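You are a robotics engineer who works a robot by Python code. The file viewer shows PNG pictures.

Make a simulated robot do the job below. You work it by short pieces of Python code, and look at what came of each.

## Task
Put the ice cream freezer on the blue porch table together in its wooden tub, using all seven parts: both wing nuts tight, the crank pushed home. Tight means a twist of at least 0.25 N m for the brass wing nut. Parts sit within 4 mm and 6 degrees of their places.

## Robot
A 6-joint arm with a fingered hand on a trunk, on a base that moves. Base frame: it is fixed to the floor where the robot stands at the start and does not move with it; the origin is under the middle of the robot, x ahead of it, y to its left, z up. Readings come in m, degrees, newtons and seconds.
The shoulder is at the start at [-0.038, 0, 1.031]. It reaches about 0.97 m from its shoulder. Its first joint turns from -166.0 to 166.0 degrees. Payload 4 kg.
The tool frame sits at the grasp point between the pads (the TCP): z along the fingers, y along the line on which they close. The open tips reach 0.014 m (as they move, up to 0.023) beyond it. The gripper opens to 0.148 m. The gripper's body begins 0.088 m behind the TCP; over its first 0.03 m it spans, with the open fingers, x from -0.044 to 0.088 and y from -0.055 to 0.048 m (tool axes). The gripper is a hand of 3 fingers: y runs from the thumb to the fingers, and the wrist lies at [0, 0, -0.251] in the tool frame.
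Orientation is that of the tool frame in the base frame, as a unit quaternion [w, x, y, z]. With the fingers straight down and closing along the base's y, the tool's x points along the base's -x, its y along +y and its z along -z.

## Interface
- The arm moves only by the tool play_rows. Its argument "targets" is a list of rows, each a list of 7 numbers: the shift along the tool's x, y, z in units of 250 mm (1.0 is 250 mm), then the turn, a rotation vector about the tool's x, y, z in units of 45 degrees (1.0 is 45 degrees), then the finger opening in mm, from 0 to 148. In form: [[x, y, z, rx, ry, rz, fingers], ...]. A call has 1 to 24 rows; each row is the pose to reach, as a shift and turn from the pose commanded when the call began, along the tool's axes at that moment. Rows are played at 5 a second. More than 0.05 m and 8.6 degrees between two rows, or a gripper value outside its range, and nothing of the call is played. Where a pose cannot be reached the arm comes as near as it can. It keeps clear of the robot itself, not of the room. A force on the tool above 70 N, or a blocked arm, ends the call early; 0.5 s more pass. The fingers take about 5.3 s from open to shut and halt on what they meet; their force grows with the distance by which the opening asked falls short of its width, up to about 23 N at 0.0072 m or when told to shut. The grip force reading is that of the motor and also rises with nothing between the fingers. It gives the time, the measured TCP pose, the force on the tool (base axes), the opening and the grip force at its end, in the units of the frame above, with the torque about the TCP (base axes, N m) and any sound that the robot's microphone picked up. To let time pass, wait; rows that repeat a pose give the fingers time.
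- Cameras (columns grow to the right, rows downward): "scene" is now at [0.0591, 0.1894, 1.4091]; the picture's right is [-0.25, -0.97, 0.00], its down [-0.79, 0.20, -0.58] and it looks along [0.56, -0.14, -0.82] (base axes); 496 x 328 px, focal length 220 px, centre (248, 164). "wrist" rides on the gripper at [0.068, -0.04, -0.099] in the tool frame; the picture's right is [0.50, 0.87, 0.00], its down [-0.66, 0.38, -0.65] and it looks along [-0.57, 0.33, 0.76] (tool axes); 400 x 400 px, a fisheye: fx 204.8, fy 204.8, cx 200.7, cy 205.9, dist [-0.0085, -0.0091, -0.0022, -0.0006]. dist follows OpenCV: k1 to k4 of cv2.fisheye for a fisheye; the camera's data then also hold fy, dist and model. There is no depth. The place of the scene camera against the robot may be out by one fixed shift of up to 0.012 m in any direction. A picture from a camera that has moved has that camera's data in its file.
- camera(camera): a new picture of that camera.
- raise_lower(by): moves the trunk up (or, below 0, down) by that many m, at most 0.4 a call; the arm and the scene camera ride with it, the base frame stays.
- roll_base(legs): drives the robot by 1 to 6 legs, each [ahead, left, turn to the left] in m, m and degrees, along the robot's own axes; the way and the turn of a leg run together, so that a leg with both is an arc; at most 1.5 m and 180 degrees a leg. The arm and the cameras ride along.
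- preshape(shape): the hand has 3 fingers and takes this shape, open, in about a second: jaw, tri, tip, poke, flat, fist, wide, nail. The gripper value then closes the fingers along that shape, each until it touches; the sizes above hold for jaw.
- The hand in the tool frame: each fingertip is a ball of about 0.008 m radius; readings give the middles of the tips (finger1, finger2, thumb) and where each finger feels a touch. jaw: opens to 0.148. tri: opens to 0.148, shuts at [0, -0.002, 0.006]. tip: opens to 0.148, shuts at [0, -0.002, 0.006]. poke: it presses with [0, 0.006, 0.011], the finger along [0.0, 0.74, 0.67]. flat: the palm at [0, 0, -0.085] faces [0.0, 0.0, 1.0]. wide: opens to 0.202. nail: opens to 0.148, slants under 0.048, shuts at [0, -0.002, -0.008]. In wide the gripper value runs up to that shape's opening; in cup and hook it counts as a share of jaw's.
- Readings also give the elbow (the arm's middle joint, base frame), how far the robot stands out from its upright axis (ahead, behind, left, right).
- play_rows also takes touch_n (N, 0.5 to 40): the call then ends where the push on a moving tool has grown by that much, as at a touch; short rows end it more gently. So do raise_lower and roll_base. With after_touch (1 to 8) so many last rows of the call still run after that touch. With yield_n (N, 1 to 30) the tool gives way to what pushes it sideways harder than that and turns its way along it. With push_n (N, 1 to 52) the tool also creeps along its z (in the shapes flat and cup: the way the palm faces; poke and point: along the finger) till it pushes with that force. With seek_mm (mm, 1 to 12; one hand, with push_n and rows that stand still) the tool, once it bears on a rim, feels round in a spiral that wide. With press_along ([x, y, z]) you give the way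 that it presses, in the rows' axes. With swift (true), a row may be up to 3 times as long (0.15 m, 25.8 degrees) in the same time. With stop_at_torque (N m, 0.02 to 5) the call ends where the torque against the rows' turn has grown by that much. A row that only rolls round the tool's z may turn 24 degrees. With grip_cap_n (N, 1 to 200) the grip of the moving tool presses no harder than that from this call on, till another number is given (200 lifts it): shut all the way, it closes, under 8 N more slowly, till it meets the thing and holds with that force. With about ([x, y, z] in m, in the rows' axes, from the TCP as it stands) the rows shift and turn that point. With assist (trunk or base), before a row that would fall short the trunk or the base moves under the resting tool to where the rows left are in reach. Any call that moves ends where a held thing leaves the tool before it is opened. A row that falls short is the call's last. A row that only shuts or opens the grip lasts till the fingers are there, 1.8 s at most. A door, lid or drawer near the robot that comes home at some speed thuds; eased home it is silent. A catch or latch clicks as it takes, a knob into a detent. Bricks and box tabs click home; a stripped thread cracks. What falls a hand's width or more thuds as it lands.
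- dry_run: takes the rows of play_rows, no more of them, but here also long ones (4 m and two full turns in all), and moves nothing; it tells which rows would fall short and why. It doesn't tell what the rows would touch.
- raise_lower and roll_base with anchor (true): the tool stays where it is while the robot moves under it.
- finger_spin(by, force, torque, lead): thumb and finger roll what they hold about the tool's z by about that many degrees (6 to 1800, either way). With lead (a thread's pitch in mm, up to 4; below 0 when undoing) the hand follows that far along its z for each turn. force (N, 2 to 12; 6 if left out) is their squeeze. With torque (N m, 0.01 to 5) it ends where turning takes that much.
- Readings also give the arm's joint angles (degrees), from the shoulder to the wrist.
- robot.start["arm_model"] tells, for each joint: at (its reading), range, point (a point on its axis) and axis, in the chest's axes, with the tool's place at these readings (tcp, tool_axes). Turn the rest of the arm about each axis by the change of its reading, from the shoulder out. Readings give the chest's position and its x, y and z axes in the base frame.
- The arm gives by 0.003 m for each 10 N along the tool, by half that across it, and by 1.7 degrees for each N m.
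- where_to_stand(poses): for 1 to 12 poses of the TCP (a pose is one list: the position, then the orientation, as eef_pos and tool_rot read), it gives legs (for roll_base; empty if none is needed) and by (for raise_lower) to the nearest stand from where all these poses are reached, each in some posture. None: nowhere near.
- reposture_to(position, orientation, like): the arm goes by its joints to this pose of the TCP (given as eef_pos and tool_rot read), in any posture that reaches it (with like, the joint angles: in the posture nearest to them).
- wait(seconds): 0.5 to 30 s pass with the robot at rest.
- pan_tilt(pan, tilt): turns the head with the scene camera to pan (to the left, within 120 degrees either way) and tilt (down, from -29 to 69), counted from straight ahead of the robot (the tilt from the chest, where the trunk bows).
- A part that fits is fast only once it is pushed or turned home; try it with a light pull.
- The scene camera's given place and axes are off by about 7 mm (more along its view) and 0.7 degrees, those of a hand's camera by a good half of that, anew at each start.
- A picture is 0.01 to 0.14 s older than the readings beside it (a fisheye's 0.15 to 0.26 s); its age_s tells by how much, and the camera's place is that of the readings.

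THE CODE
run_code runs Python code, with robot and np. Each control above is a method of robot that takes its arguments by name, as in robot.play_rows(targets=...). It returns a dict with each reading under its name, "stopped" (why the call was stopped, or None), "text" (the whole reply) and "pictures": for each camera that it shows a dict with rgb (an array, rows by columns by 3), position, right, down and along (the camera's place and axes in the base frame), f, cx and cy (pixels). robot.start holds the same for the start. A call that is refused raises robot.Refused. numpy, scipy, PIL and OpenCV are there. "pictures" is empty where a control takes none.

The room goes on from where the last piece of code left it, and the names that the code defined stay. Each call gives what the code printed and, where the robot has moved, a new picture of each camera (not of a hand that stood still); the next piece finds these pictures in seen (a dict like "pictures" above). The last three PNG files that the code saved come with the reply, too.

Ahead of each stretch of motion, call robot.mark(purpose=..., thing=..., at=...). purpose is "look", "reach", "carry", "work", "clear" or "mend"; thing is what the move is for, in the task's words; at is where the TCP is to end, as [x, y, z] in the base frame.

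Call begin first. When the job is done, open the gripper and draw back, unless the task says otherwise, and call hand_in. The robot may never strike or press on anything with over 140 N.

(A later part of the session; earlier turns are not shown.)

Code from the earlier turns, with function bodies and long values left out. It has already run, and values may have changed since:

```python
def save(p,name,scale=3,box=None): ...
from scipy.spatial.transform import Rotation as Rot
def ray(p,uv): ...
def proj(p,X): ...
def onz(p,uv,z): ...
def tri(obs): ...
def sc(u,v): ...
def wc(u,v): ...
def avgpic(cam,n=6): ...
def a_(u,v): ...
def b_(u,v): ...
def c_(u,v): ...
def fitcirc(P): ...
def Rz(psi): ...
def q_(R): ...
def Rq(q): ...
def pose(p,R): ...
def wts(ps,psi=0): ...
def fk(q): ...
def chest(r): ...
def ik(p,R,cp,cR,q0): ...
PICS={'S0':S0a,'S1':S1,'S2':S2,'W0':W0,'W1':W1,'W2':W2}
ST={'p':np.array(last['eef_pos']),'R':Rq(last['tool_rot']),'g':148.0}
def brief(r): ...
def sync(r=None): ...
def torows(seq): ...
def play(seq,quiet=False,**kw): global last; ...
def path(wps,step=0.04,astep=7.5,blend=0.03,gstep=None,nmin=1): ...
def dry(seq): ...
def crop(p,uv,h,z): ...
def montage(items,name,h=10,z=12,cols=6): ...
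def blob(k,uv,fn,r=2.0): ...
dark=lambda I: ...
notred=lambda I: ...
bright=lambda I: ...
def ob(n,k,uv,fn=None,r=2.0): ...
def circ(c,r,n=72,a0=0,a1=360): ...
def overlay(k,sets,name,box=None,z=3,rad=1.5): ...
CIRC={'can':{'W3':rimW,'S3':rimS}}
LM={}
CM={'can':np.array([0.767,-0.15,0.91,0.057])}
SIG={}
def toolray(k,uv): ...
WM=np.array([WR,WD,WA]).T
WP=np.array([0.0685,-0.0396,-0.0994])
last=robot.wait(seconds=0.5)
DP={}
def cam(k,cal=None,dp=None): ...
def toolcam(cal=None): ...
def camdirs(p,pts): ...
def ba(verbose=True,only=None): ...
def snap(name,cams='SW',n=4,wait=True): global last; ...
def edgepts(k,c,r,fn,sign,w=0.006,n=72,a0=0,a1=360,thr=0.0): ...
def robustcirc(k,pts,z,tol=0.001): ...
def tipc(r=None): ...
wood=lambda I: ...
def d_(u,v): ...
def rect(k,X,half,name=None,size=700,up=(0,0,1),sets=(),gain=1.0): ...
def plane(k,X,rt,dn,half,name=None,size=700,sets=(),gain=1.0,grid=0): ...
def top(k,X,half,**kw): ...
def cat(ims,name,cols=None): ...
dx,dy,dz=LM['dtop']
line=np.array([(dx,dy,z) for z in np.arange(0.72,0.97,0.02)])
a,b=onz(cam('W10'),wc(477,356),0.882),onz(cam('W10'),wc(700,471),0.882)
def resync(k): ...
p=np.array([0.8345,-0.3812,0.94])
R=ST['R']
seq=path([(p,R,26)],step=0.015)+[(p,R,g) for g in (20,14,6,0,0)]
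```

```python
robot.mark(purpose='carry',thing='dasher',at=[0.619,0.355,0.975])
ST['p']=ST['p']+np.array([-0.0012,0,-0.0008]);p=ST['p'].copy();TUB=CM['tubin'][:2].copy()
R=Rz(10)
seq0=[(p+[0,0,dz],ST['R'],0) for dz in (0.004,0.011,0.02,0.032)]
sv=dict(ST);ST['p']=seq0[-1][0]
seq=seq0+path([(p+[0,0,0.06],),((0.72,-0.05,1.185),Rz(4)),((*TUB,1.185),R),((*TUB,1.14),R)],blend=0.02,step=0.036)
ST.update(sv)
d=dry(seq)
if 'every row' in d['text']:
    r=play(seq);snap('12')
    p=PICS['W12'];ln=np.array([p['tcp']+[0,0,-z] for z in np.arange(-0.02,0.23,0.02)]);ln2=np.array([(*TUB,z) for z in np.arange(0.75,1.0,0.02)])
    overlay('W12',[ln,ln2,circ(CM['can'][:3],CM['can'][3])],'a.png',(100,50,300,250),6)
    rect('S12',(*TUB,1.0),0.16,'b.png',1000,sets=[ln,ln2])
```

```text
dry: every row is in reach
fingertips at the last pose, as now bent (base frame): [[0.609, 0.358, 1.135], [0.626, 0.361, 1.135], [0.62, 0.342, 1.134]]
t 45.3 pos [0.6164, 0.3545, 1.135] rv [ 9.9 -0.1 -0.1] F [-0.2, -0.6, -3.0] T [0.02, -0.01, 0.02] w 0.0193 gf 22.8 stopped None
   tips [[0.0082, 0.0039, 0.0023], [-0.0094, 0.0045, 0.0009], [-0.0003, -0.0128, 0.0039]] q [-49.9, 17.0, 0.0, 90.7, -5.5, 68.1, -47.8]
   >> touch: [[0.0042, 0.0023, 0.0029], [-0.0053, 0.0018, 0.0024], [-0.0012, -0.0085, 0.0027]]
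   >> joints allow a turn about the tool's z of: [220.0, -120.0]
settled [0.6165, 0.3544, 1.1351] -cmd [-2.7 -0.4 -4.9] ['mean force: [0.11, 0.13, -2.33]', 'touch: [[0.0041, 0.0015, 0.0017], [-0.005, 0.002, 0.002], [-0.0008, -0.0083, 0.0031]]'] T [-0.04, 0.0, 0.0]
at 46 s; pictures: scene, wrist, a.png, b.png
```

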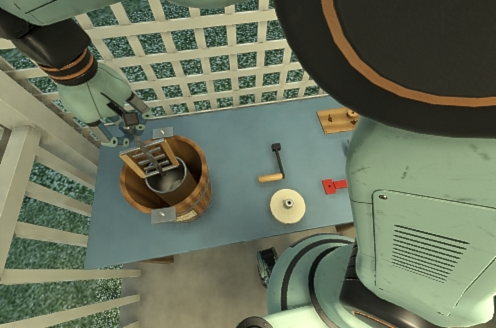

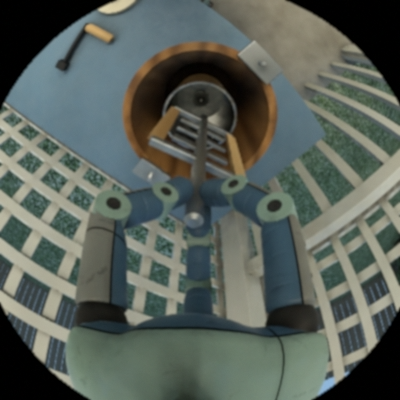

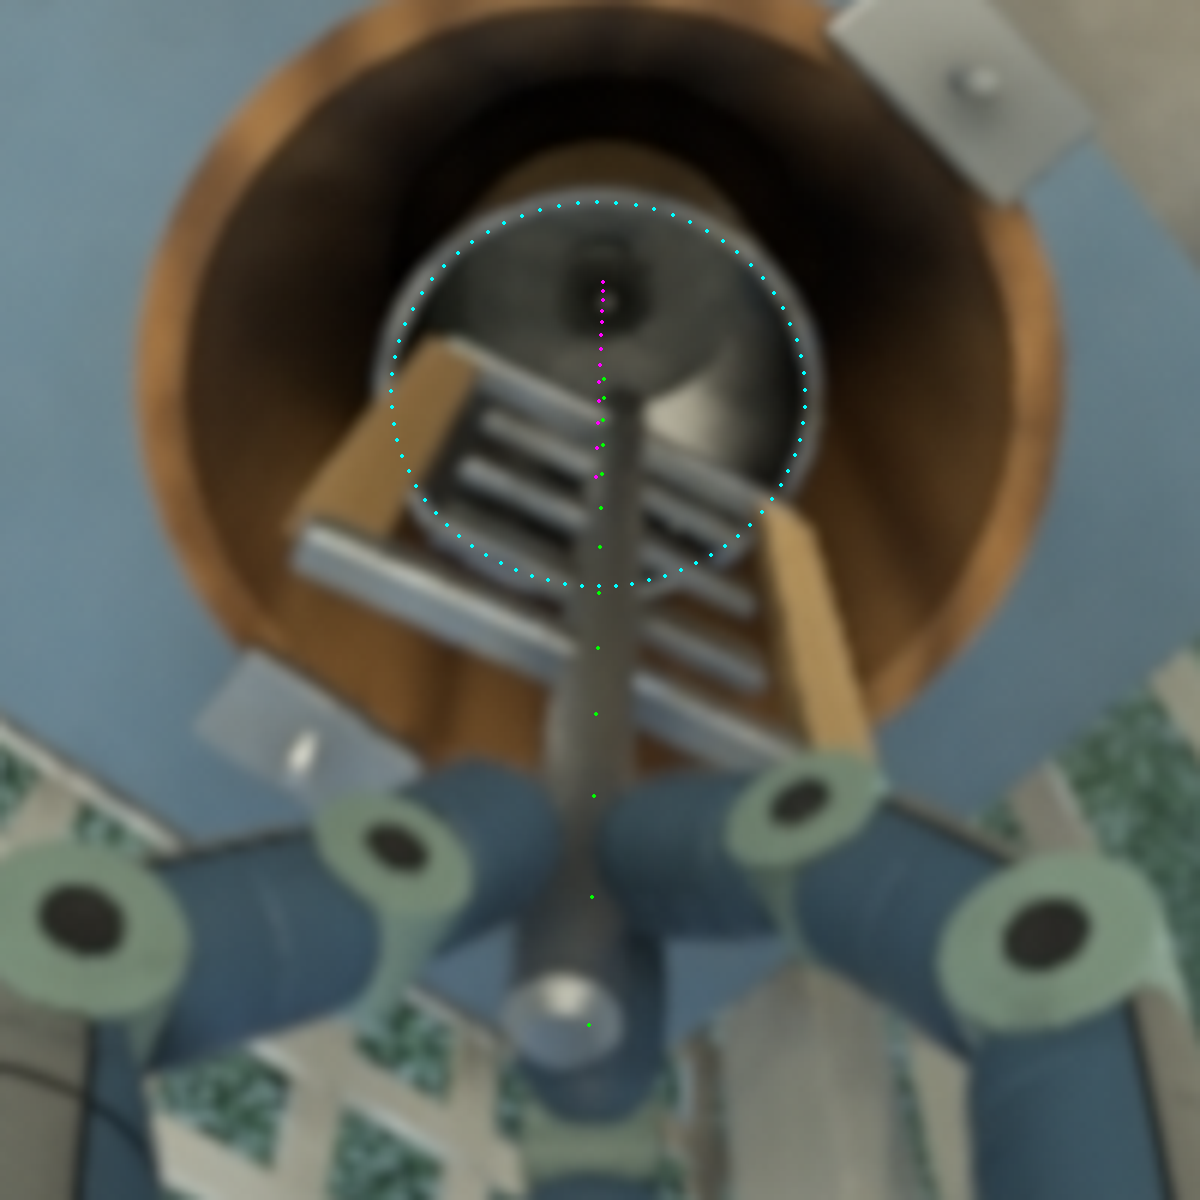

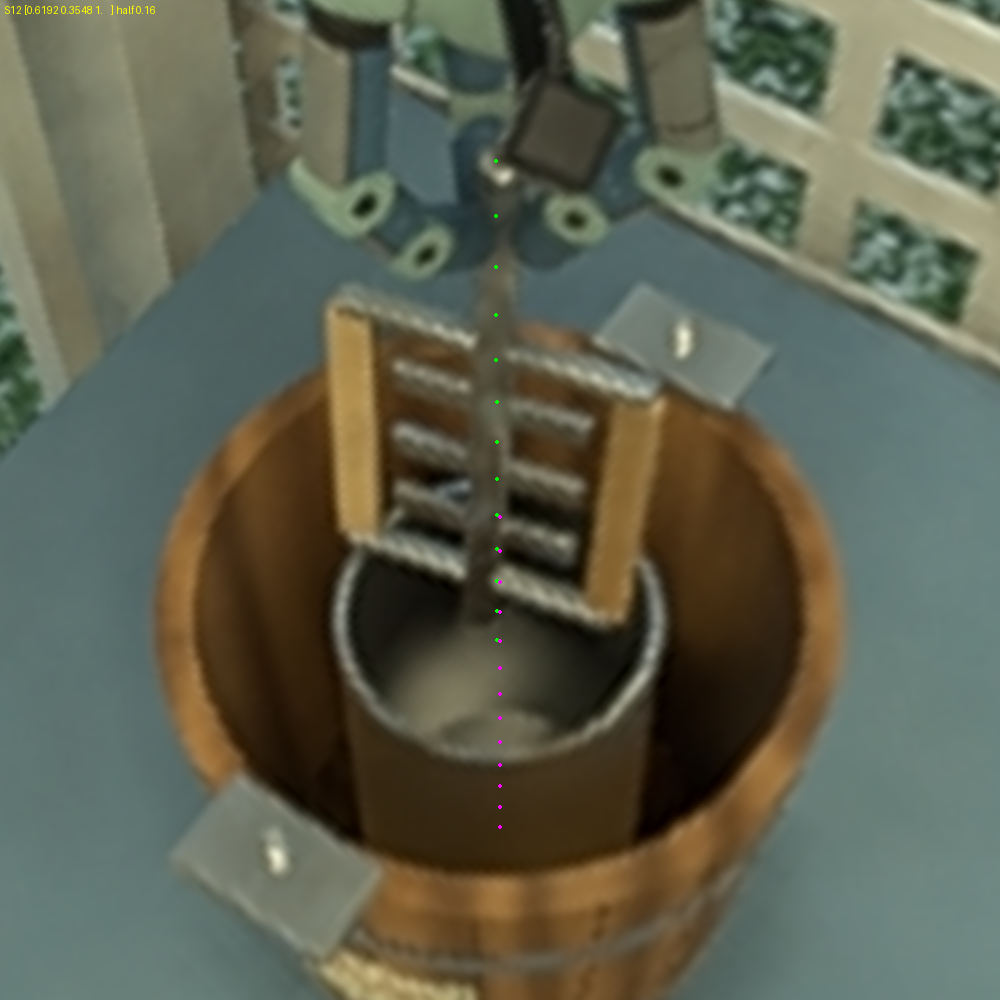

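```python
def unrect(k,X,half,size,xy,up=(0,0,1)):
    p=cam(k);X=np.array(X,float);a=X-p['position'];a/=np.linalg.norm(a)
    rt=np.cross(a,up);rt/=np.linalg.norm(rt);dn=np.cross(a,rt)
    return proj(p,X+(xy[0]/size*2-1)*half*rt+(xy[1]/size*2-1)*half*dn)
def register(k,rng_in,rng_out=(),canrng=(),full=True):
    c=CM['tubin']
    pts=sum([edgepts(k,c[:3],0.105,bright,1,w=0.005,n=int((b-a)/5),a0=a,a1=b,thr=3) for a,b in rng_in],[])
    f_,pp=robustcirc(k,pts,c[2]);print(k,'in',f_,len(pp));CIRC['tubin'][k]=pp
    if rng_out:
        pts=sum([edgepts(k,c[:3],0.118,wood,-1,w=0.005,n=int((b-a)/5),a0=a,a1=b,thr=3) for a,b in rng_out],[])
        f_,pp=robustcirc(k,pts,c[2]);print(k,'out',f_,len(pp));CIRC['tub'][k]=pp
us=lambda x,y:unrect('S12',(*TUB,1.0),0.16,1000,(x,y));uw=lambda x,y:(100+x/6,50+y/6)
items=[('top',uw(565,994),us(503,173)),('bot',uw(624,392),us(480,623)),('barR',uw(443,343),us(612,622)),('barL',uw(795,512),us(358,538)),('topR',uw(302,538),us(657,393)),('barmid',uw(622,428),us(483,578)),('topmid',uw(603,668),us(491,347))]
register('W12',[(120,158),(200,335)],[(100,158),(200,335)])
ba(only=['tubin','can'])
for n,a,b in items:
    print(n,*tri([(cam('W12'),a),(cam('S12'),b)]))
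resync('W12');print(ST['p'])
```

```text
W12 in (array([0.6194, 0.3551]), np.float64(0.10444094616584308), np.float64(0.0002353459628487839)) 34
W12 out (array([0.6192, 0.355 ]), np.float64(0.11751048278251579), np.float64(0.00024753993793505023)) 38
S [-1.   5.8 10.6] [-0.26 -0.13 -0.01] sd [1.8 1.4 0.9] [0.12 0.13 0.08]
W [ 1.9 -0.3 -9.2] [ 0.33 -0.17 -0.12] sd [0.5 0.5 0.7] [0.1  0.12 0.1 ]
tubin [0.6191 0.3548 0.9458 0.1047] [0.7 0.7 1.  0.3] S0(m0.0,s0.1) S1(m-0.0,s0.2) S2(m0.0,s0.1) W7(m-0.0,s0.1) W8(m0.0,s0.4) W9(m0.1,s0.2) W12(m-0.1,s0.2)
can [0.6195 0.355  0.9292 0.0534] [1.3 1.2 3.2 0.8] W9(m0.0,s0.1) S9(m-0.0,s0.1)
['S0(-0.1,0.1)', 'S0(0.1,0.4)', 'S2(0.0,-0.2)', 'S2(0.5,-0.6)', 'S3(-0.1,0.3)', 'S3(-0.1,-0.7)', 'T(0.2,-0.0)', 'T(0.6,-2.7)', 'T(0.1,0.4)']
top [0.6258 0.3581 1.1407] [array([-0.,  0.]), array([-0.,  0.])]
bot [0.613  0.3587 0.928 ] [array([0.3, 0.1]), array([ 0.2, -0.1])]
barR [0.6248 0.3133 0.9525] [array([ 0.5, -0. ]), array([ 0.2, -0.2])]
barL [0.6023 0.4017 0.9624] [array([-0.4, -0.2]), array([-0.3,  0. ])]
topR [0.6276 0.3084 1.0789] [array([-0., -0.]), array([-0., -0.])]
barmid [0.6148 0.3588 0.9552] [array([0.1, 0. ]), array([ 0., -0.])]
topmid [0.6165 0.3559 1.0799] [array([0.4, 0.2]), array([ 0.2, -0.1])]
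resync [-2.9 -0.9 -4.3]
[0.6163 0.354  1.1357]
at 46 s; pictures: none, as the robot has not moved
```

```python
def rot_between(a,b):
    a=np.array(a,float)/np.linalg.norm(a);b=np.array(b,float)/np.linalg.norm(b);v=np.cross(a,b)
    return Rot.from_rotvec(v/np.linalg.norm(v)*np.arctan2(np.linalg.norm(v),a@b))
g=np.array([0.6171,0.3542,1.133]);bot=np.array([0.6133,0.3587,0.928])
dR=rot_between(bot-g,(0,0,-1));R=dR*ST['R']
p=ST['p']+np.r_[TUB-g[:2],0]
seq=path([((p[0],p[1],1.125),R)],nmin=2)
sv=dict(ST);ST['p'],ST['R']=seq[-1][:2]
seq+=path([((p[0],p[1],1.0),R)],step=0.015);ST.update(sv)
r=play(seq);snap('13')
ln2=np.array([(*TUB,z) for z in np.arange(0.75,1.03,0.02)])
overlay('W13',[ln2,circ(CM['can'][:3],CM['can'][3])],'a.png',(100,50,300,250),6)
rect('S13',(*TUB,0.92),0.14,'b.png',900,sets=[ln2])
```

```text
t 48.4 pos [0.6214, 0.3563, 1.0008] rv [ 9.9 -1.5 -1.3] F [-0.2, -0.4, -1.5] T [0.03, -0.02, 0.0] w 0.0193 gf 22.6 stopped None
   tips [[0.0082, 0.0039, 0.0023], [-0.0094, 0.0045, 0.0009], [-0.0003, -0.0128, 0.0039]] q [-49.1, 26.3, 0.0, 100.1, -8.8, 49.9, -45.0]
   >> touch: [[0.004, 0.002, 0.0018], [-0.0045, 0.0025, 0.0025], [-0.0008, -0.0079, 0.0032]]
   >> joints allow a turn about the tool's z of: [210.0, -120.0]
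settled [0.6214, 0.3565, 1.0012] -cmd [3.1 1.9 1.2] ['mean force: [0.08, 0.13, -2.46]', 'touch: [[0.0038, 0.0007, 0.0015], [-0.0049, 0.0016, 0.002], [-0.0006, -0.0083, 0.0031]]'] T [-0.02, -0.02, 0.0]
at 49 s; pictures: scene, wrist, a.png, b.png
```

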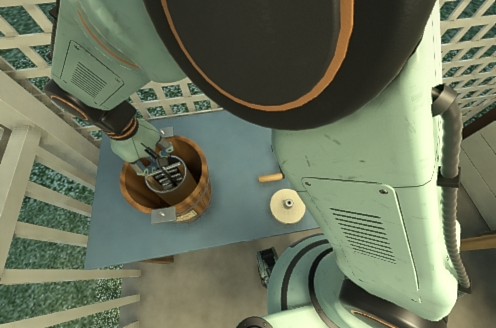

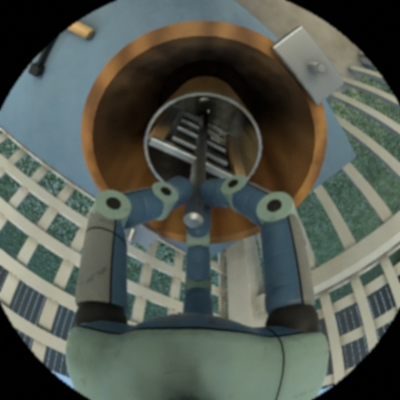

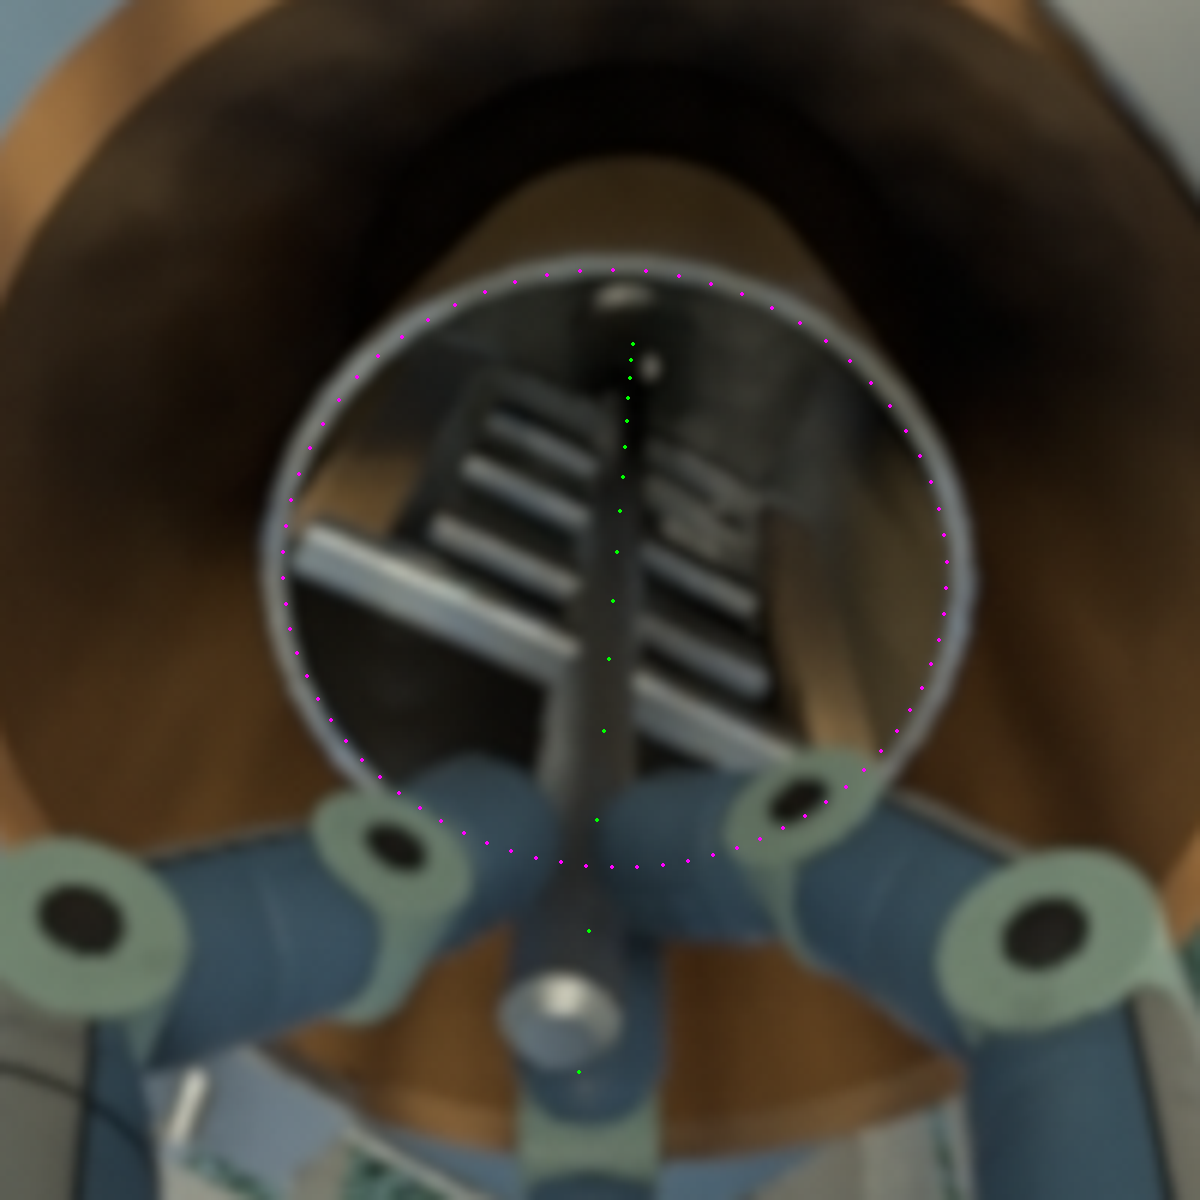

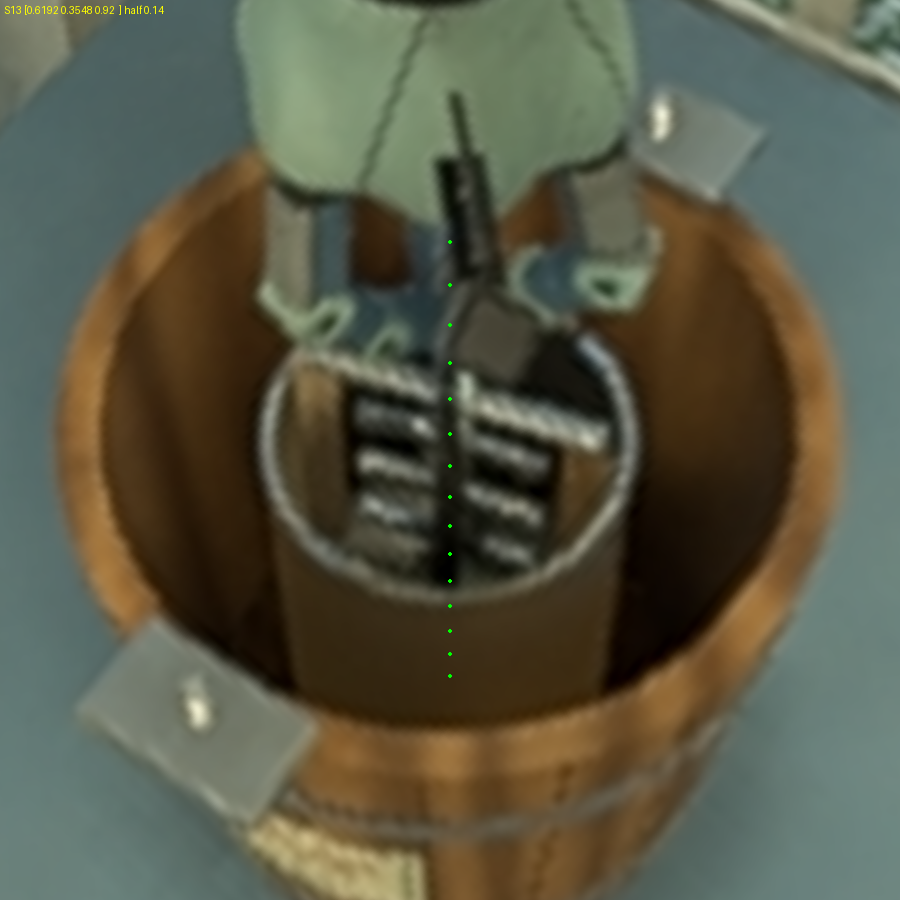

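```python
register('W13',[(125,158),(200,335)],[(115,158),(200,335)])
ba(only=['tubin'],verbose=False)
p12=np.array([0.6163,0.354,1.1357]);gt=PICS['W12']['R'].inv().apply(g-p12);bt=PICS['W12']['R'].inv().apply(bot-p12)
resync('W13');R13=PICS['W13']['R'];g13=ST['p']+R13.apply(gt);b13=ST['p']+R13.apply(bt);print(g13,b13)
d=TUB-(g13[:2]+b13[:2])/2;d=np.clip(d,-0.003,0.003)*0.85;print(d)
p=ST['p']+np.r_[d,0]
r=play(path([((p[0],p[1],0.992),),((p[0],p[1],0.955),)],step=0.004,blend=0),touch_n=5);snap('14')
overlay('W14',[ln2,circ(CM['can'][:3],CM['can'][3])],'a.png',(100,50,300,250),6)
```

```text
W13 in (array([0.6195, 0.3559]), np.float64(0.10470606717171763), np.float64(0.00015413117297226458)) 33
W13 out (array([0.6195, 0.3559]), np.float64(0.11775044641166453), np.float64(0.00016981794231669904)) 34
S [-1.1  5.8 10.4] [-0.27 -0.13 -0.01] sd [1.8 1.4 0.9] [0.12 0.13 0.08]
W [ 1.9 -0.3 -9.2] [ 0.33 -0.16 -0.11] sd [0.5 0.5 0.7] [0.1  0.12 0.1 ]
tubin [0.6192 0.3551 0.9457 0.1048] [0.7 0.6 1.  0.3] S0(m0.0,s0.1) S1(m-0.0,s0.2) S2(m0.0,s0.1) W7(m-0.1,s0.1) W8(m0.0,s0.4) W9(m0.0,s0.2) W12(m-0.1,s0.2) W13(m0.0,s0.2)
resync [2.7 0.9 1.3]
[0.6219 0.3557 0.9986] [0.6226 0.3561 0.7935]
[-0.0026 -0.0009]
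t 52.2 pos [0.6177, 0.3539, 0.9603] rv [ 9.9 -1.4 -1.3] F [-0.4, 0.5, -1.2] T [-0.02, 0.02, 0.02] w 0.0194 gf 23.1 stopped stopped in row 14: the force on the tool changed by as much as was asked; the commanded pose now lies on the row's line, as far along as the tool got
   tips [[0.0082, 0.0039, 0.0023], [-0.0094, 0.0045, 0.0009], [-0.0003, -0.0128, 0.0039]] q [-49.0, 29.7, 0.0, 102.2, -9.6, 44.5, -43.9]
   >> touch: [[0.0034, 0.0013, 0.002], [-0.0058, 0.001, 0.0022], [-0.0014, -0.008, 0.003]]
   >> joints allow a turn about the tool's z of: [210.0, -120.0]
   >> stopped in row 14: the force on the tool changed by as much as was asked; the commanded pose now lies on the row's line, as far along as the tool got
settled [0.6178, 0.3539, 0.9603] -cmd [0.1 0.  0. ] ['mean force: [-0.34, -0.5, -1.83]', 'touch: [[0.0038, 0.0009, 0.0021], [-0.0053, 0.0019, 0.0019], [-0.0012, -0.008, 0.0026]]'] T [0.02, -0.01, 0.01]
at 53 s; pictures: scene, wrist, a.png
```

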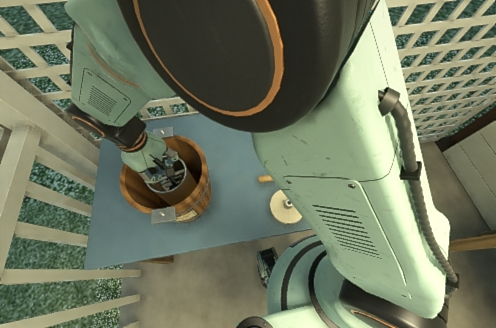

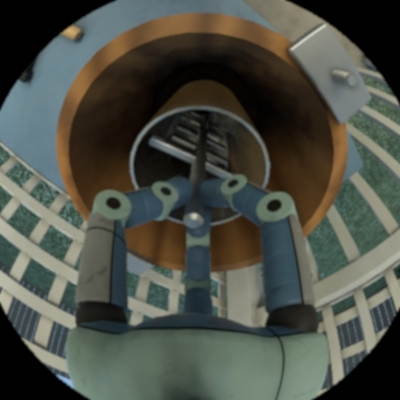

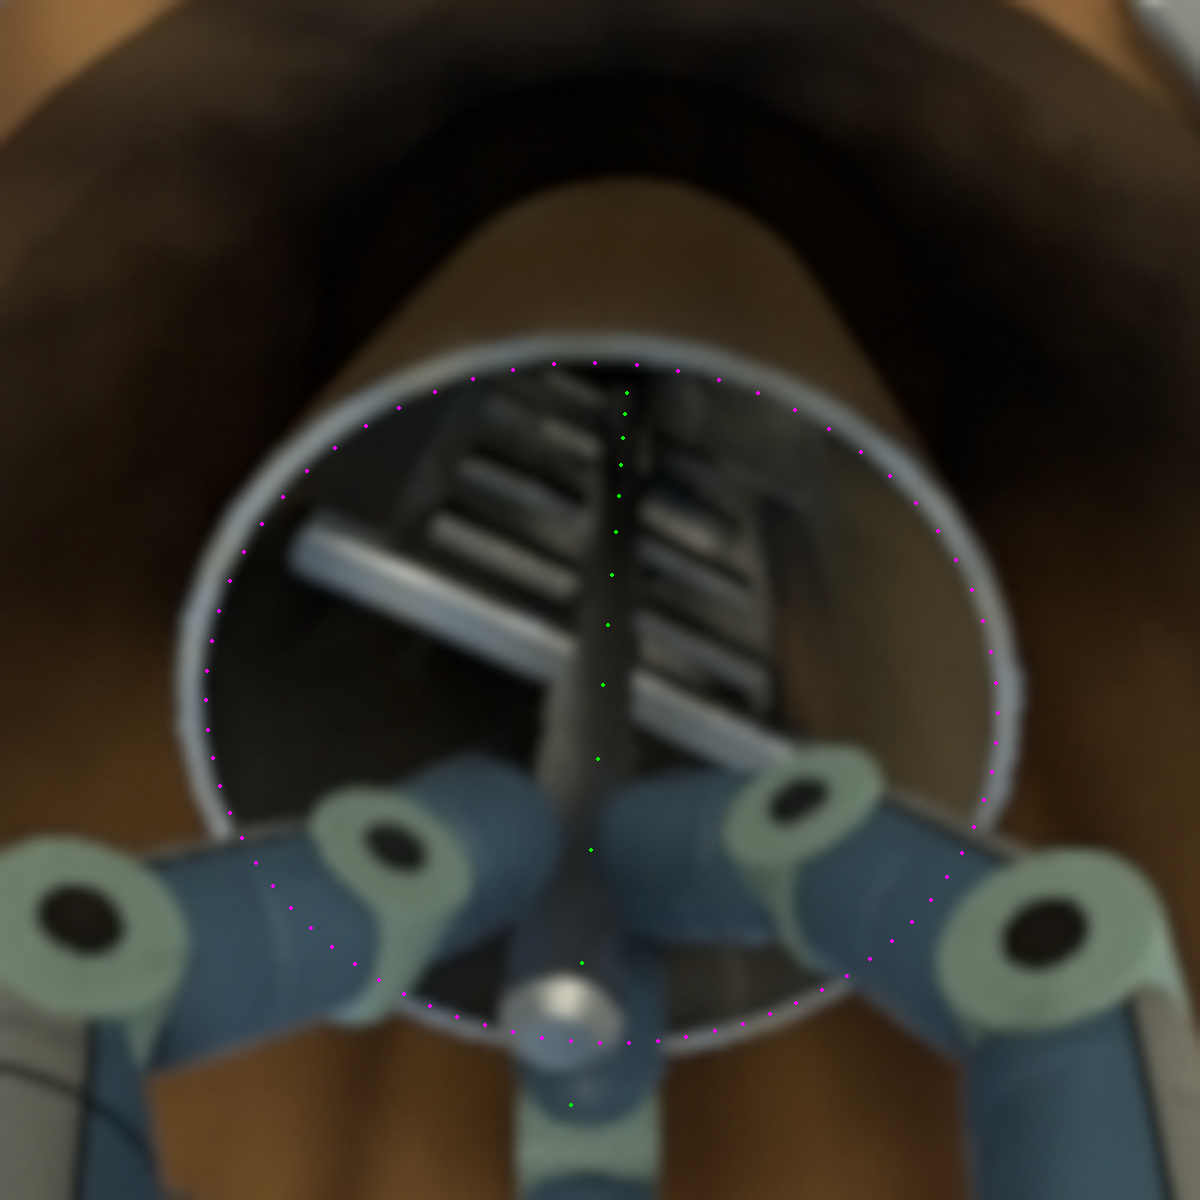

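```python
p=ST['p']+np.array([0,0,-0.0012]);R=ST['R']
robot.mark(purpose='clear',thing='dasher',at=[0.615,0.345,1.03])
seq=[(p,R,g) for g in (0,0,18,24,32)]
seq+=[(p+[0,0,dz],R,g) for dz,g in ((0.01,38),(0.03,44),(0.05,50))]+[(p+[0,-0.003,0.065],Rz(8),56),(p+[0,-0.008,0.072],Rz(5),62)]
r=play(seq);snap('15')
overlay('W15',[ln2,circ(CM['can'][:3],CM['can'][3])],'a.png',(100,50,300,250),6)
rect('S15',(*TUB,0.92),0.14,'b.png',900,sets=[ln2])
for psi in [0,-60,-120]:
    print(psi,'lid',wts([(0.506,0,0.74),(0.506,0,0.8),(0.619,0.355,1.03),(0.619,0.355,0.94)],psi))
    print(psi,'lid hub',wts([(0.506,0,0.76),(0.506,0,0.8),(0.619,0.355,1.03),(0.619,0.355,0.94)],psi))
    print(psi,'frame',wts([(0.541,-0.294,0.76),(0.619,0.355,1.05)],psi))
```

```text
t 55.8 pos [0.6185, 0.3468, 1.0314] rv [ 4.9 -0.  -0.3] F [0.1, 0.6, -0.2] T [0.03, 0.01, -0.01] w 0.0625 gf 0.1 stopped None
   tips [[0.0341, 0.0201, 0.0058], [-0.034, 0.0185, 0.0069], [-0.0002, -0.0396, 0.006]] q [-48.2, 22.7, 0.0, 100.0, -6.1, 53.4, -42.9]
   >> joints allow a turn about the tool's z of: [210.0, -130.0]
settled [0.6186, 0.3469, 1.0312] -cmd [0.9 1.  0.1] ['mean force: [-0.24, -0.18, -0.19]'] T [-0.01, -0.01, -0.01]
0 lid legs: [[-0.075, 0.0, 0.0]] by: 0.0
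0 lid hub legs: [[-0.075, 0.0, 0.0]] by: 0.0
0 frame legs: [] by: 0.0
-60 lid legs: [[-0.075, 0.0, 0.0]] by: 0.0
-60 lid hub legs: [[-0.075, 0.0, 0.0]] by: 0.0
-60 frame legs: [] by: 0.0
-120 lid legs: [[-0.075, 0.0, 0.0]] by: 0.0
-120 lid hub legs: [[-0.075, 0.0, 0.0]] by: 0.0
-120 frame legs: [] by: 0.0
at 56 s; pictures: scene, wrist, a.png, b.png
```

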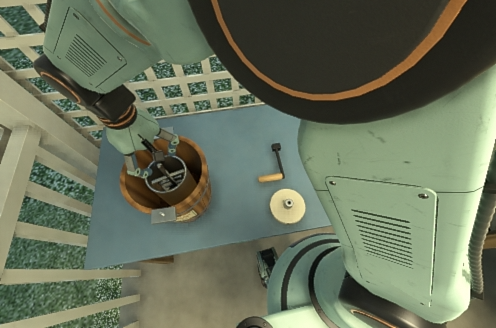

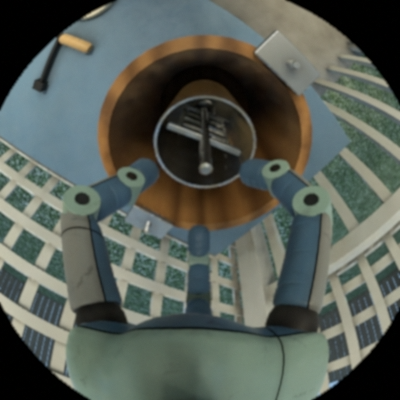

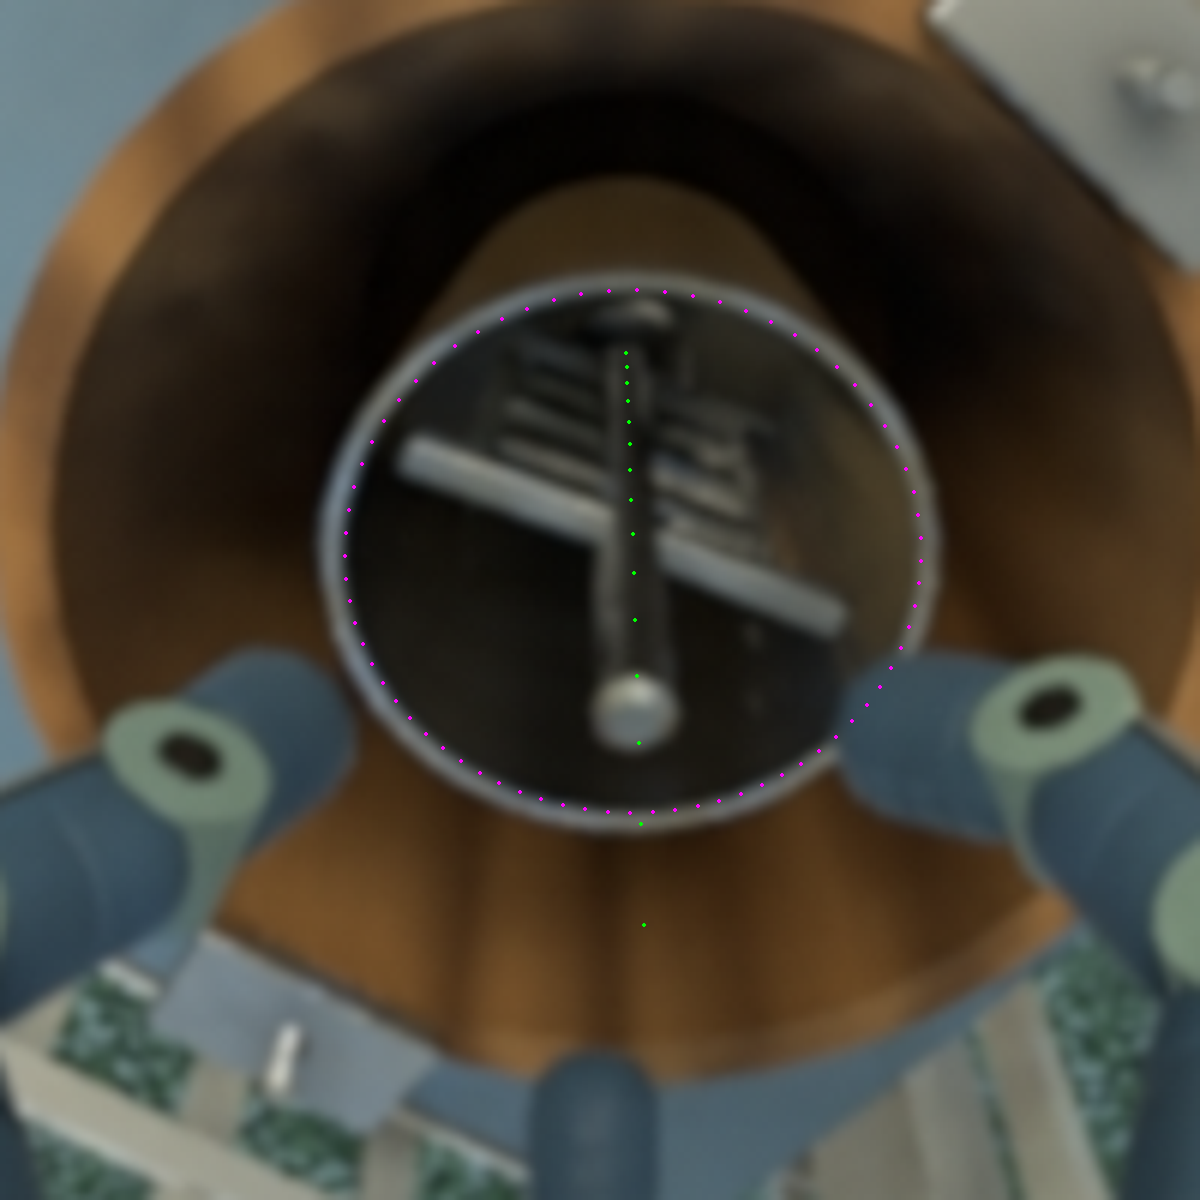

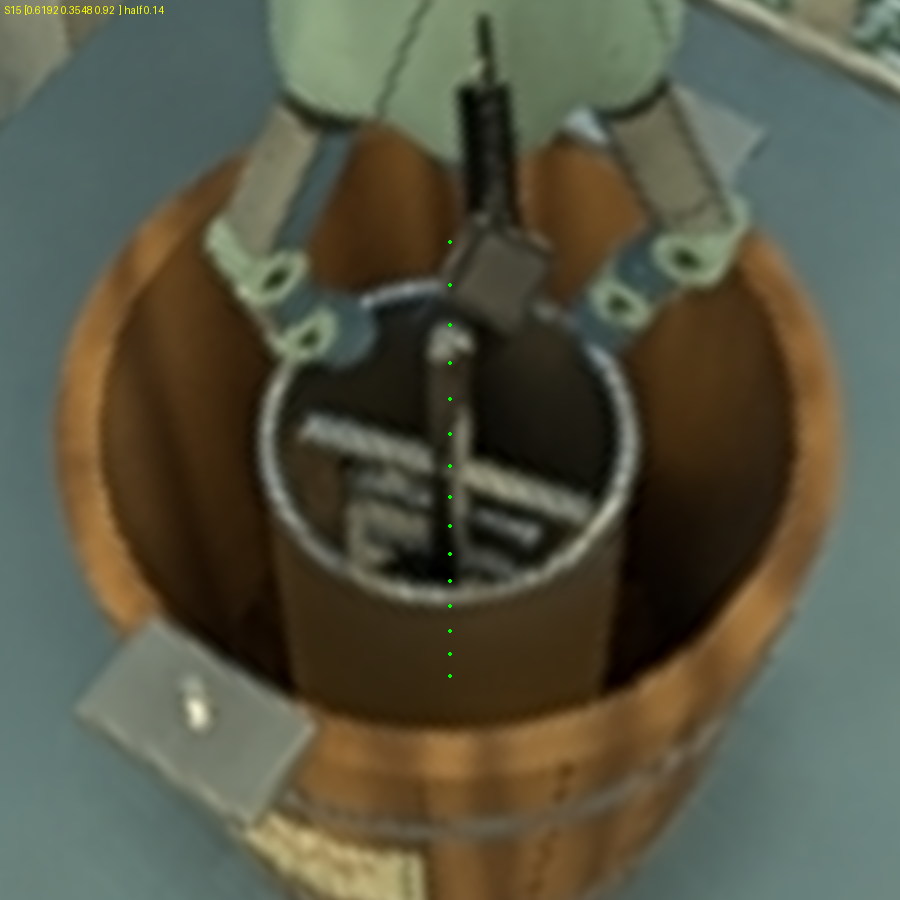

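```python
register('W15',[(130,158),(200,320)],[(120,158),(200,320)])
ba(only=['tubin'],verbose=False);resync('W15')
print(tri([(cam('W15'),uw(635,716)),(cam('S15'),unrect('S15',(*TUB,0.92),0.14,900,(450,340)))]))
def drywp(wps):
    r=robot.dry_run(targets=torows([(np.array(p),R,g) for p,R,g in wps]));return r['text'].split('fingertips at')[0]
for sh in [(0.04,0.0),(0.06,0.01)]:
    o=np.array([*sh,0])
    print(sh)
    print(' lid',drywp([(o+(0.53,0.05,1.0),Rz(-60),50),(o+(0.506,0,0.85),Rz(-60),50),(o+(0.506,0,0.76),Rz(-60),50)]))
    print(' frame',drywp([(o+(0.58,0.0,1.0),Rz(-60),80),(o+(0.541,-0.294,0.9),Rz(-90),80),(o+(0.541,-0.294,0.755),Rz(-90),80)]))
    print(' nut',drywp([(o+(0.7,0.0,1.0),Rz(-60),50),(o+(0.797,-0.376,0.8),Rz(-90),50),(o+(0.797,-0.376,0.735),Rz(-90),50),(o+(0.831,-0.283,0.735),Rz(-90),50),(o+(0.741,0.35,1.03),Rz(-90),50)]))
cat([rect(k,(0.506,0,0.745),0.075,size=480,sets=[circ((0.5055,0.0005,0.735),0.061),circ((0.5055,0.0005,0.722),0.061),circ((0.5055,0.0005,0.771),0.0125,16)]) for k in ['S0','S1','S2','W0','W1','W2']],'a.png',3)
```

```text
W15 in (array([0.6196, 0.3547]), np.float64(0.10433062597595309), np.float64(0.00015940921692600822)) 29
W15 out (array([0.6195, 0.3546]), np.float64(0.11729940598435158), np.float64(0.00015341553540846144)) 31
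S [-1.2  5.7 10.5] [-0.27 -0.12 -0.01] sd [1.8 1.4 0.9] [0.12 0.13 0.08]
W [ 1.8 -0.3 -9.3] [ 0.33 -0.16 -0.11] sd [0.5 0.5 0.7] [0.1  0.12 0.1 ]
tubin [0.6193 0.355  0.9456 0.1047] [0.6 0.6 1.  0.3] S0(m0.0,s0.1) S1(m-0.0,s0.2) S2(m0.0,s0.1) W7(m-0.1,s0.1) W8(m0.0,s0.4) W9(m0.0,s0.2) W12(m-0.1,s0.2) W13(m0.0,s0.2) W15(m-0.0,s0.1)
resync [0.2 1.2 1. ]
(array([0.6192, 0.3548, 0.9824]), [array([0., 0.]), array([ 0., -0.])])
(0.04, 0.0)
 lid would fall short: row 2, 3 (row 2: joint 3 at its end (1 is at the shoulder); short by 0.02 m and 0.0 degrees; another posture of the arm reaches the last pose; with assist the robot looks for a place from which the rows are in reach)

 frame every row is in reach

 nut every row is in reach

(0.06, 0.01)
 lid would fall short: row 3 (row 3: the arm can't take that pose from this posture; short by 0.066 m and 0.0 degrees; another posture of the arm reaches the last pose; with assist the robot looks for a place from which the rows are in reach)

 frame every row is in reach

 nut every row is in reach
at 56 s; pictures: scene, wrist, a.png
```

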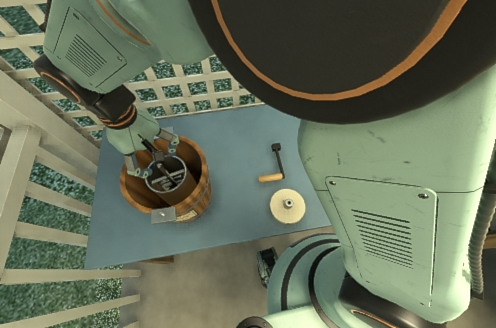

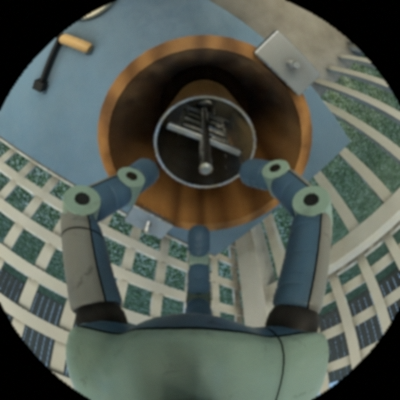

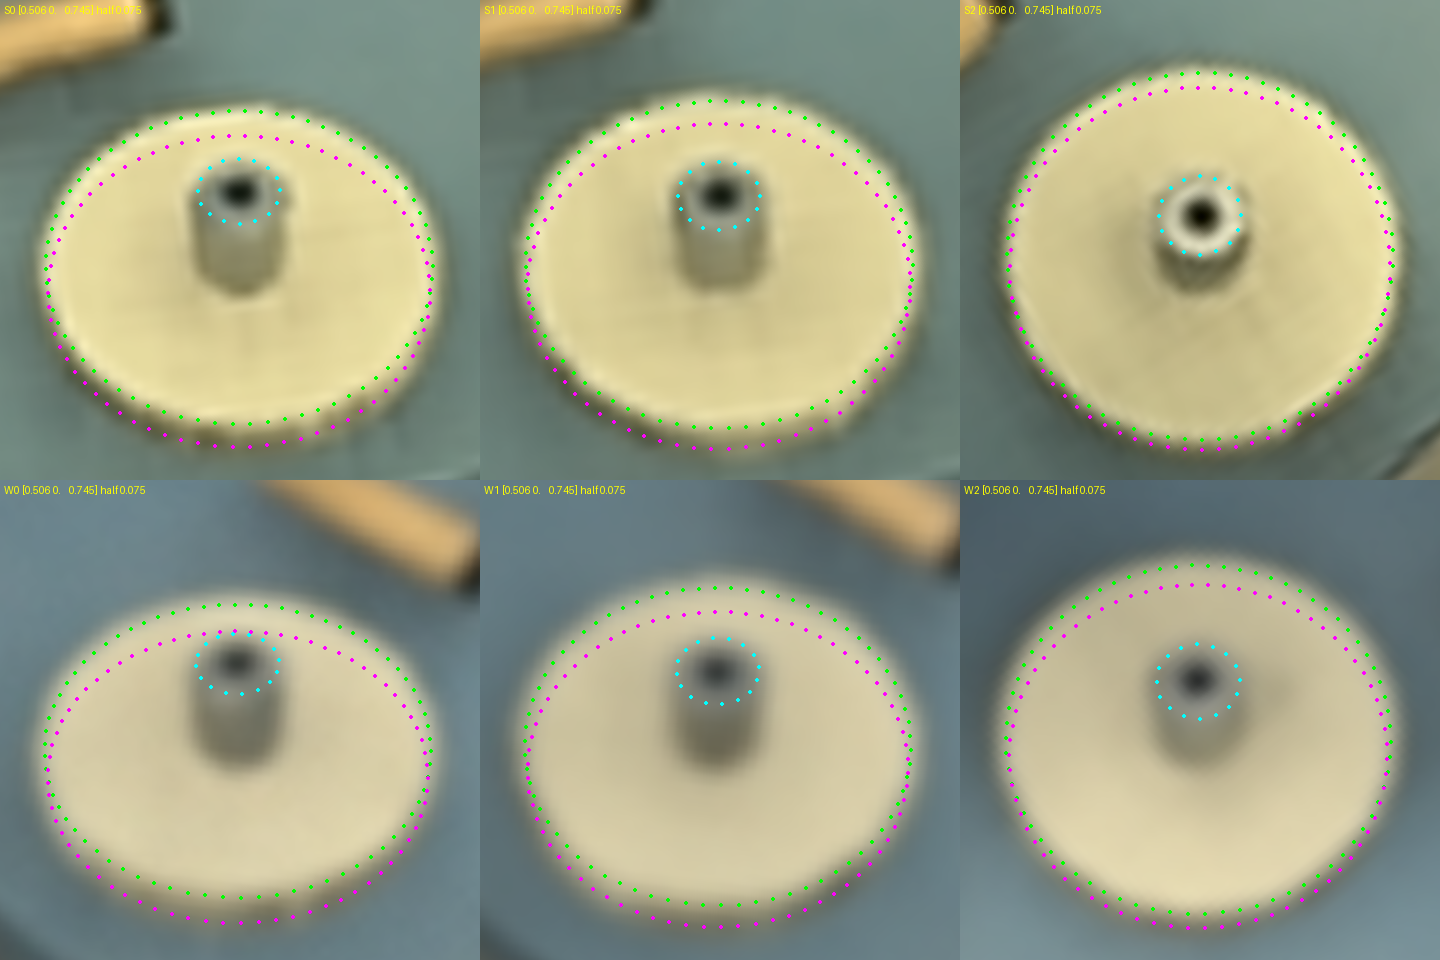

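```python
cp,cR=chest(last);q0=last['joint angles']
keys={'lid':((0.506,0,0.76),-60),'frame':((0.541,-0.294,0.755),-90),'nutB':((0.797,-0.376,0.738),-90),'nutA':((0.831,-0.283,0.738),-90),'far':((0.741,0.35,1.02),-90),'near':((0.497,0.359,0.97),-90),'crank':((0.72,-0.02,0.735),-90)}
for sh in [(-0.06,-0.01,0),(-0.075,-0.01,0),(-0.085,-0.01,0),(-0.1,0,0),(-0.085,-0.01,-0.04)]:
    print(sh)
    for k,(p,psi) in keys.items():
        q,e=ik(p,Rz(psi),cp+np.array(sh),cR,[0,40,0,100,0,40,0]);print('  ',k,q.round(0),round(e,4))
```

```text
(-0.06, -0.01, 0)
   lid [ -5.  43.   0. 140.   4.  -9. -28.] 0.0
   frame [ 38.  48.   0. 117.  22.  11. -59.] 0.0
   nutB [ 31.  76.   0.  45.   4.  54. -33.] 0.0
   nutA [ 22.  73.   0.  51.   3.  50. -24.] 0.0
   far [-36.  45.   0.  61.  -4.  69.  38.] 0.0
   near [-55.  26.   0. 108.  -8.  43.  61.] 0.0
   crank [-1. 54.  0. 98. -0. 21.  1.] 0.0
(-0.075, -0.01, 0)
   lid [ -5.  43.   0. 137.   5.  -7. -29.] 0.0
   frame [ 37.  49.   0. 115.  18.  12. -55.] 0.0
   nutB [ 30.  79.   0.  37.   4.  58. -31.] 0.0
   nutA [ 22.  76.   0.  44.   3.  54. -23.] 0.0
   far [-36.  47.   0.  56.  -4.  72.  37.] 0.0
   near [-53.  27.   0. 106.  -7.  43.  59.] 0.0
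   crank [-1. 55.  0. 95. -0. 23.  1.] 0.0
(-0.085, -0.01, 0)
   lid [ -5.  43.   0. 136.   6.  -5. -31.] 0.0
   frame [ 36.  49.   0. 113.  17.  13. -52.] 0.0
   nutB [ 30.  83.   0.  30.   4.  62. -31.] 0.0
   nutA [ 22.  79.   0.  38.   3.  58. -23.] 0.0
   far [-35.  49.   0.  53.  -4.  73.  36.] 0.0
   near [-52.  27.   0. 105.  -7.  44.  58.] 0.0
   crank [-1. 56.  0. 93. -0. 25.  1.] 0.0
(-0.1, 0, 0)
   lid [ -3.  43.   0. 133.   6.  -3. -33.] 0.0
   frame [ 36.  50.   0. 110.  14.  16. -49.] 0.0
   nutB [ 30.  91.   0.  12.   3.  71. -30.] 0.007
   nutA [ 22.  88.   0.  18.   3.  68. -22.] 0.0
   far [-34.  50.   0.  49.  -4.  75.  35.] 0.0
   near [-50.  28.   0. 105.  -7.  44.  55.] 0.0
   crank [ 0. 57.  0. 89.  0. 27. -0.] 0.0
(-0.085, -0.01, -0.04)
   lid [  -5.   36.    0.  138. -116.    1.   91.] 0.0
   frame [ 37.  43.   0. 115.  13.  17. -49.] 0.0
   nutB [ 30.  76.   0.  36.   4.  62. -31.] 0.0
   nutA [ 22.  73.   0.  43.   3.  58. -23.] 0.0
   far [-35.  48.   0.  48.  -4.  79.  36.] 0.0
   near [-53.  24.   0. 103.  -7.  49.  57.] 0.0
   crank [-1. 51.  0. 95. -0. 27.  1.] 0.0
at 56 s; pictures: none, as the robot has not moved
```

```python
for sh in [(0.065,-0.02),(0.065,-0.015),(0.065,-0.025),(0.065,-0.01),(0.08,-0.02),(0.1,-0.02),(0.12,-0.02),(0.14,-0.02),(0.16,-0.02)]:
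    o=np.array([*sh,0])
    print(sh,drywp([(o+(0.55,0.08,1.0),Rz(-20),50)]+[(o+(0.506,0,z),Rz(-30),50) for z in (0.88,0.86,0.84,0.82,0.8,0.78,0.76,0.8,0.85,0.9)]+[(o+(0.55,0.08,1.0),Rz(-20),50)]).strip())
```

```text
(0.065, -0.02) every row is in reach
(0.065, -0.015) every row is in reach
(0.065, -0.025) every row is in reach
(0.065, -0.01) every row is in reach
(0.08, -0.02) every row is in reach
(0.1, -0.02) every row is in reach
(0.12, -0.02) every row is in reach
(0.14, -0.02) every row is in reach
(0.16, -0.02) every row is in reach
at 56 s; pictures: scene, wrist
```

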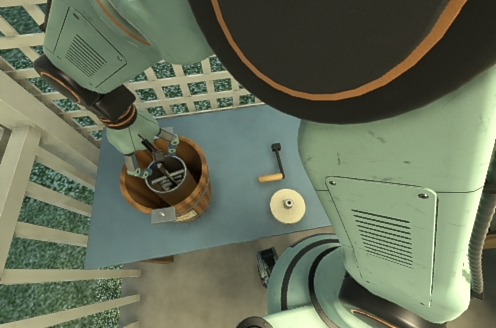

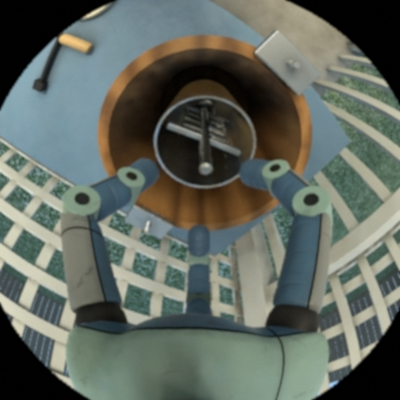

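```python
robot.mark(purpose='reach',thing='lid',at=[0.5055,0.0005,0.762])
last=robot.roll_base(legs=[[-0.06,0.018,0]]);brief(last);sync();print(last['robot x, y, heading'],last['chest position'],last['chest axes'])
lid=LM['lid'];print(lid)
seq=path([((0.54,0.13,1.03),Rz(-8),62),((lid[0]+0.005,lid[1],0.92),Rz(-26),62),((lid[0],lid[1],0.86),Rz(-30),62),((lid[0],lid[1],0.79),Rz(-30),62)],blend=0.015)
d=dry(seq)
if 'every row' in d['text']:
    r=play(seq);snap('16')
    overlay('W16',[circ((lid[0],lid[1],0.735),0.063),circ((lid[0],lid[1],0.771),0.014,16),np.array(list(LM.values()))],'a.png')
```

```text
t 57.6 pos [0.5586, 0.3642, 1.0317] rv [ 5.  -0.1 -0.5] F [0.9, 0.4, 0.6] T [0.05, -0.04, 0.0] w 0.0627 gf 0.0 stopped None
   tips [[0.0341, 0.0201, 0.0058], [-0.034, 0.0185, 0.0069], [-0.0002, -0.0396, 0.006]] q [-48.3, 22.7, 0.0, 100.1, -6.2, 53.3, -42.9]
[0.2348, -0.0021, 0.1] [0.1856, -0.0021, 1.1471] [[0.9939, 0.0049, -0.11], [-0.0049, 1.0, -0.0002], [0.11, 0.0008, 0.9939]]
[0.5051 0.0004 0.771 ]
dry: every row is in reach
fingertips at the last pose, as now bent (base frame): [[0.485, 0.035, 0.783], [0.543, 0.0, 0.783], [0.484, -0.033, 0.783]]
t 61.2 pos [0.5036, 0.0006, 0.7898] rv [-29.9   0.2   0.1] F [-0.4, 0.3, -1.5] T [-0.01, 0.04, 0.01] w 0.0627 gf 0.0 stopped None
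   tips [[0.0341, 0.0201, 0.0058], [-0.034, 0.0185, 0.0069], [-0.0002, -0.0396, 0.006]] q [-0.3, 37.7, 0.0, 142.1, -0.5, -5.9, -59.0]
   >> joints allow a turn about the tool's z of: [230.0, -120.0]
settled [0.5031, 0.0019, 0.7885] -cmd [-2.   1.5 -1.5] ['mean force: [-0.01, -0.16, -0.05]'] T [0.0, -0.02, 0.02]
at 62 s; pictures: scene, wrist, a.png
```

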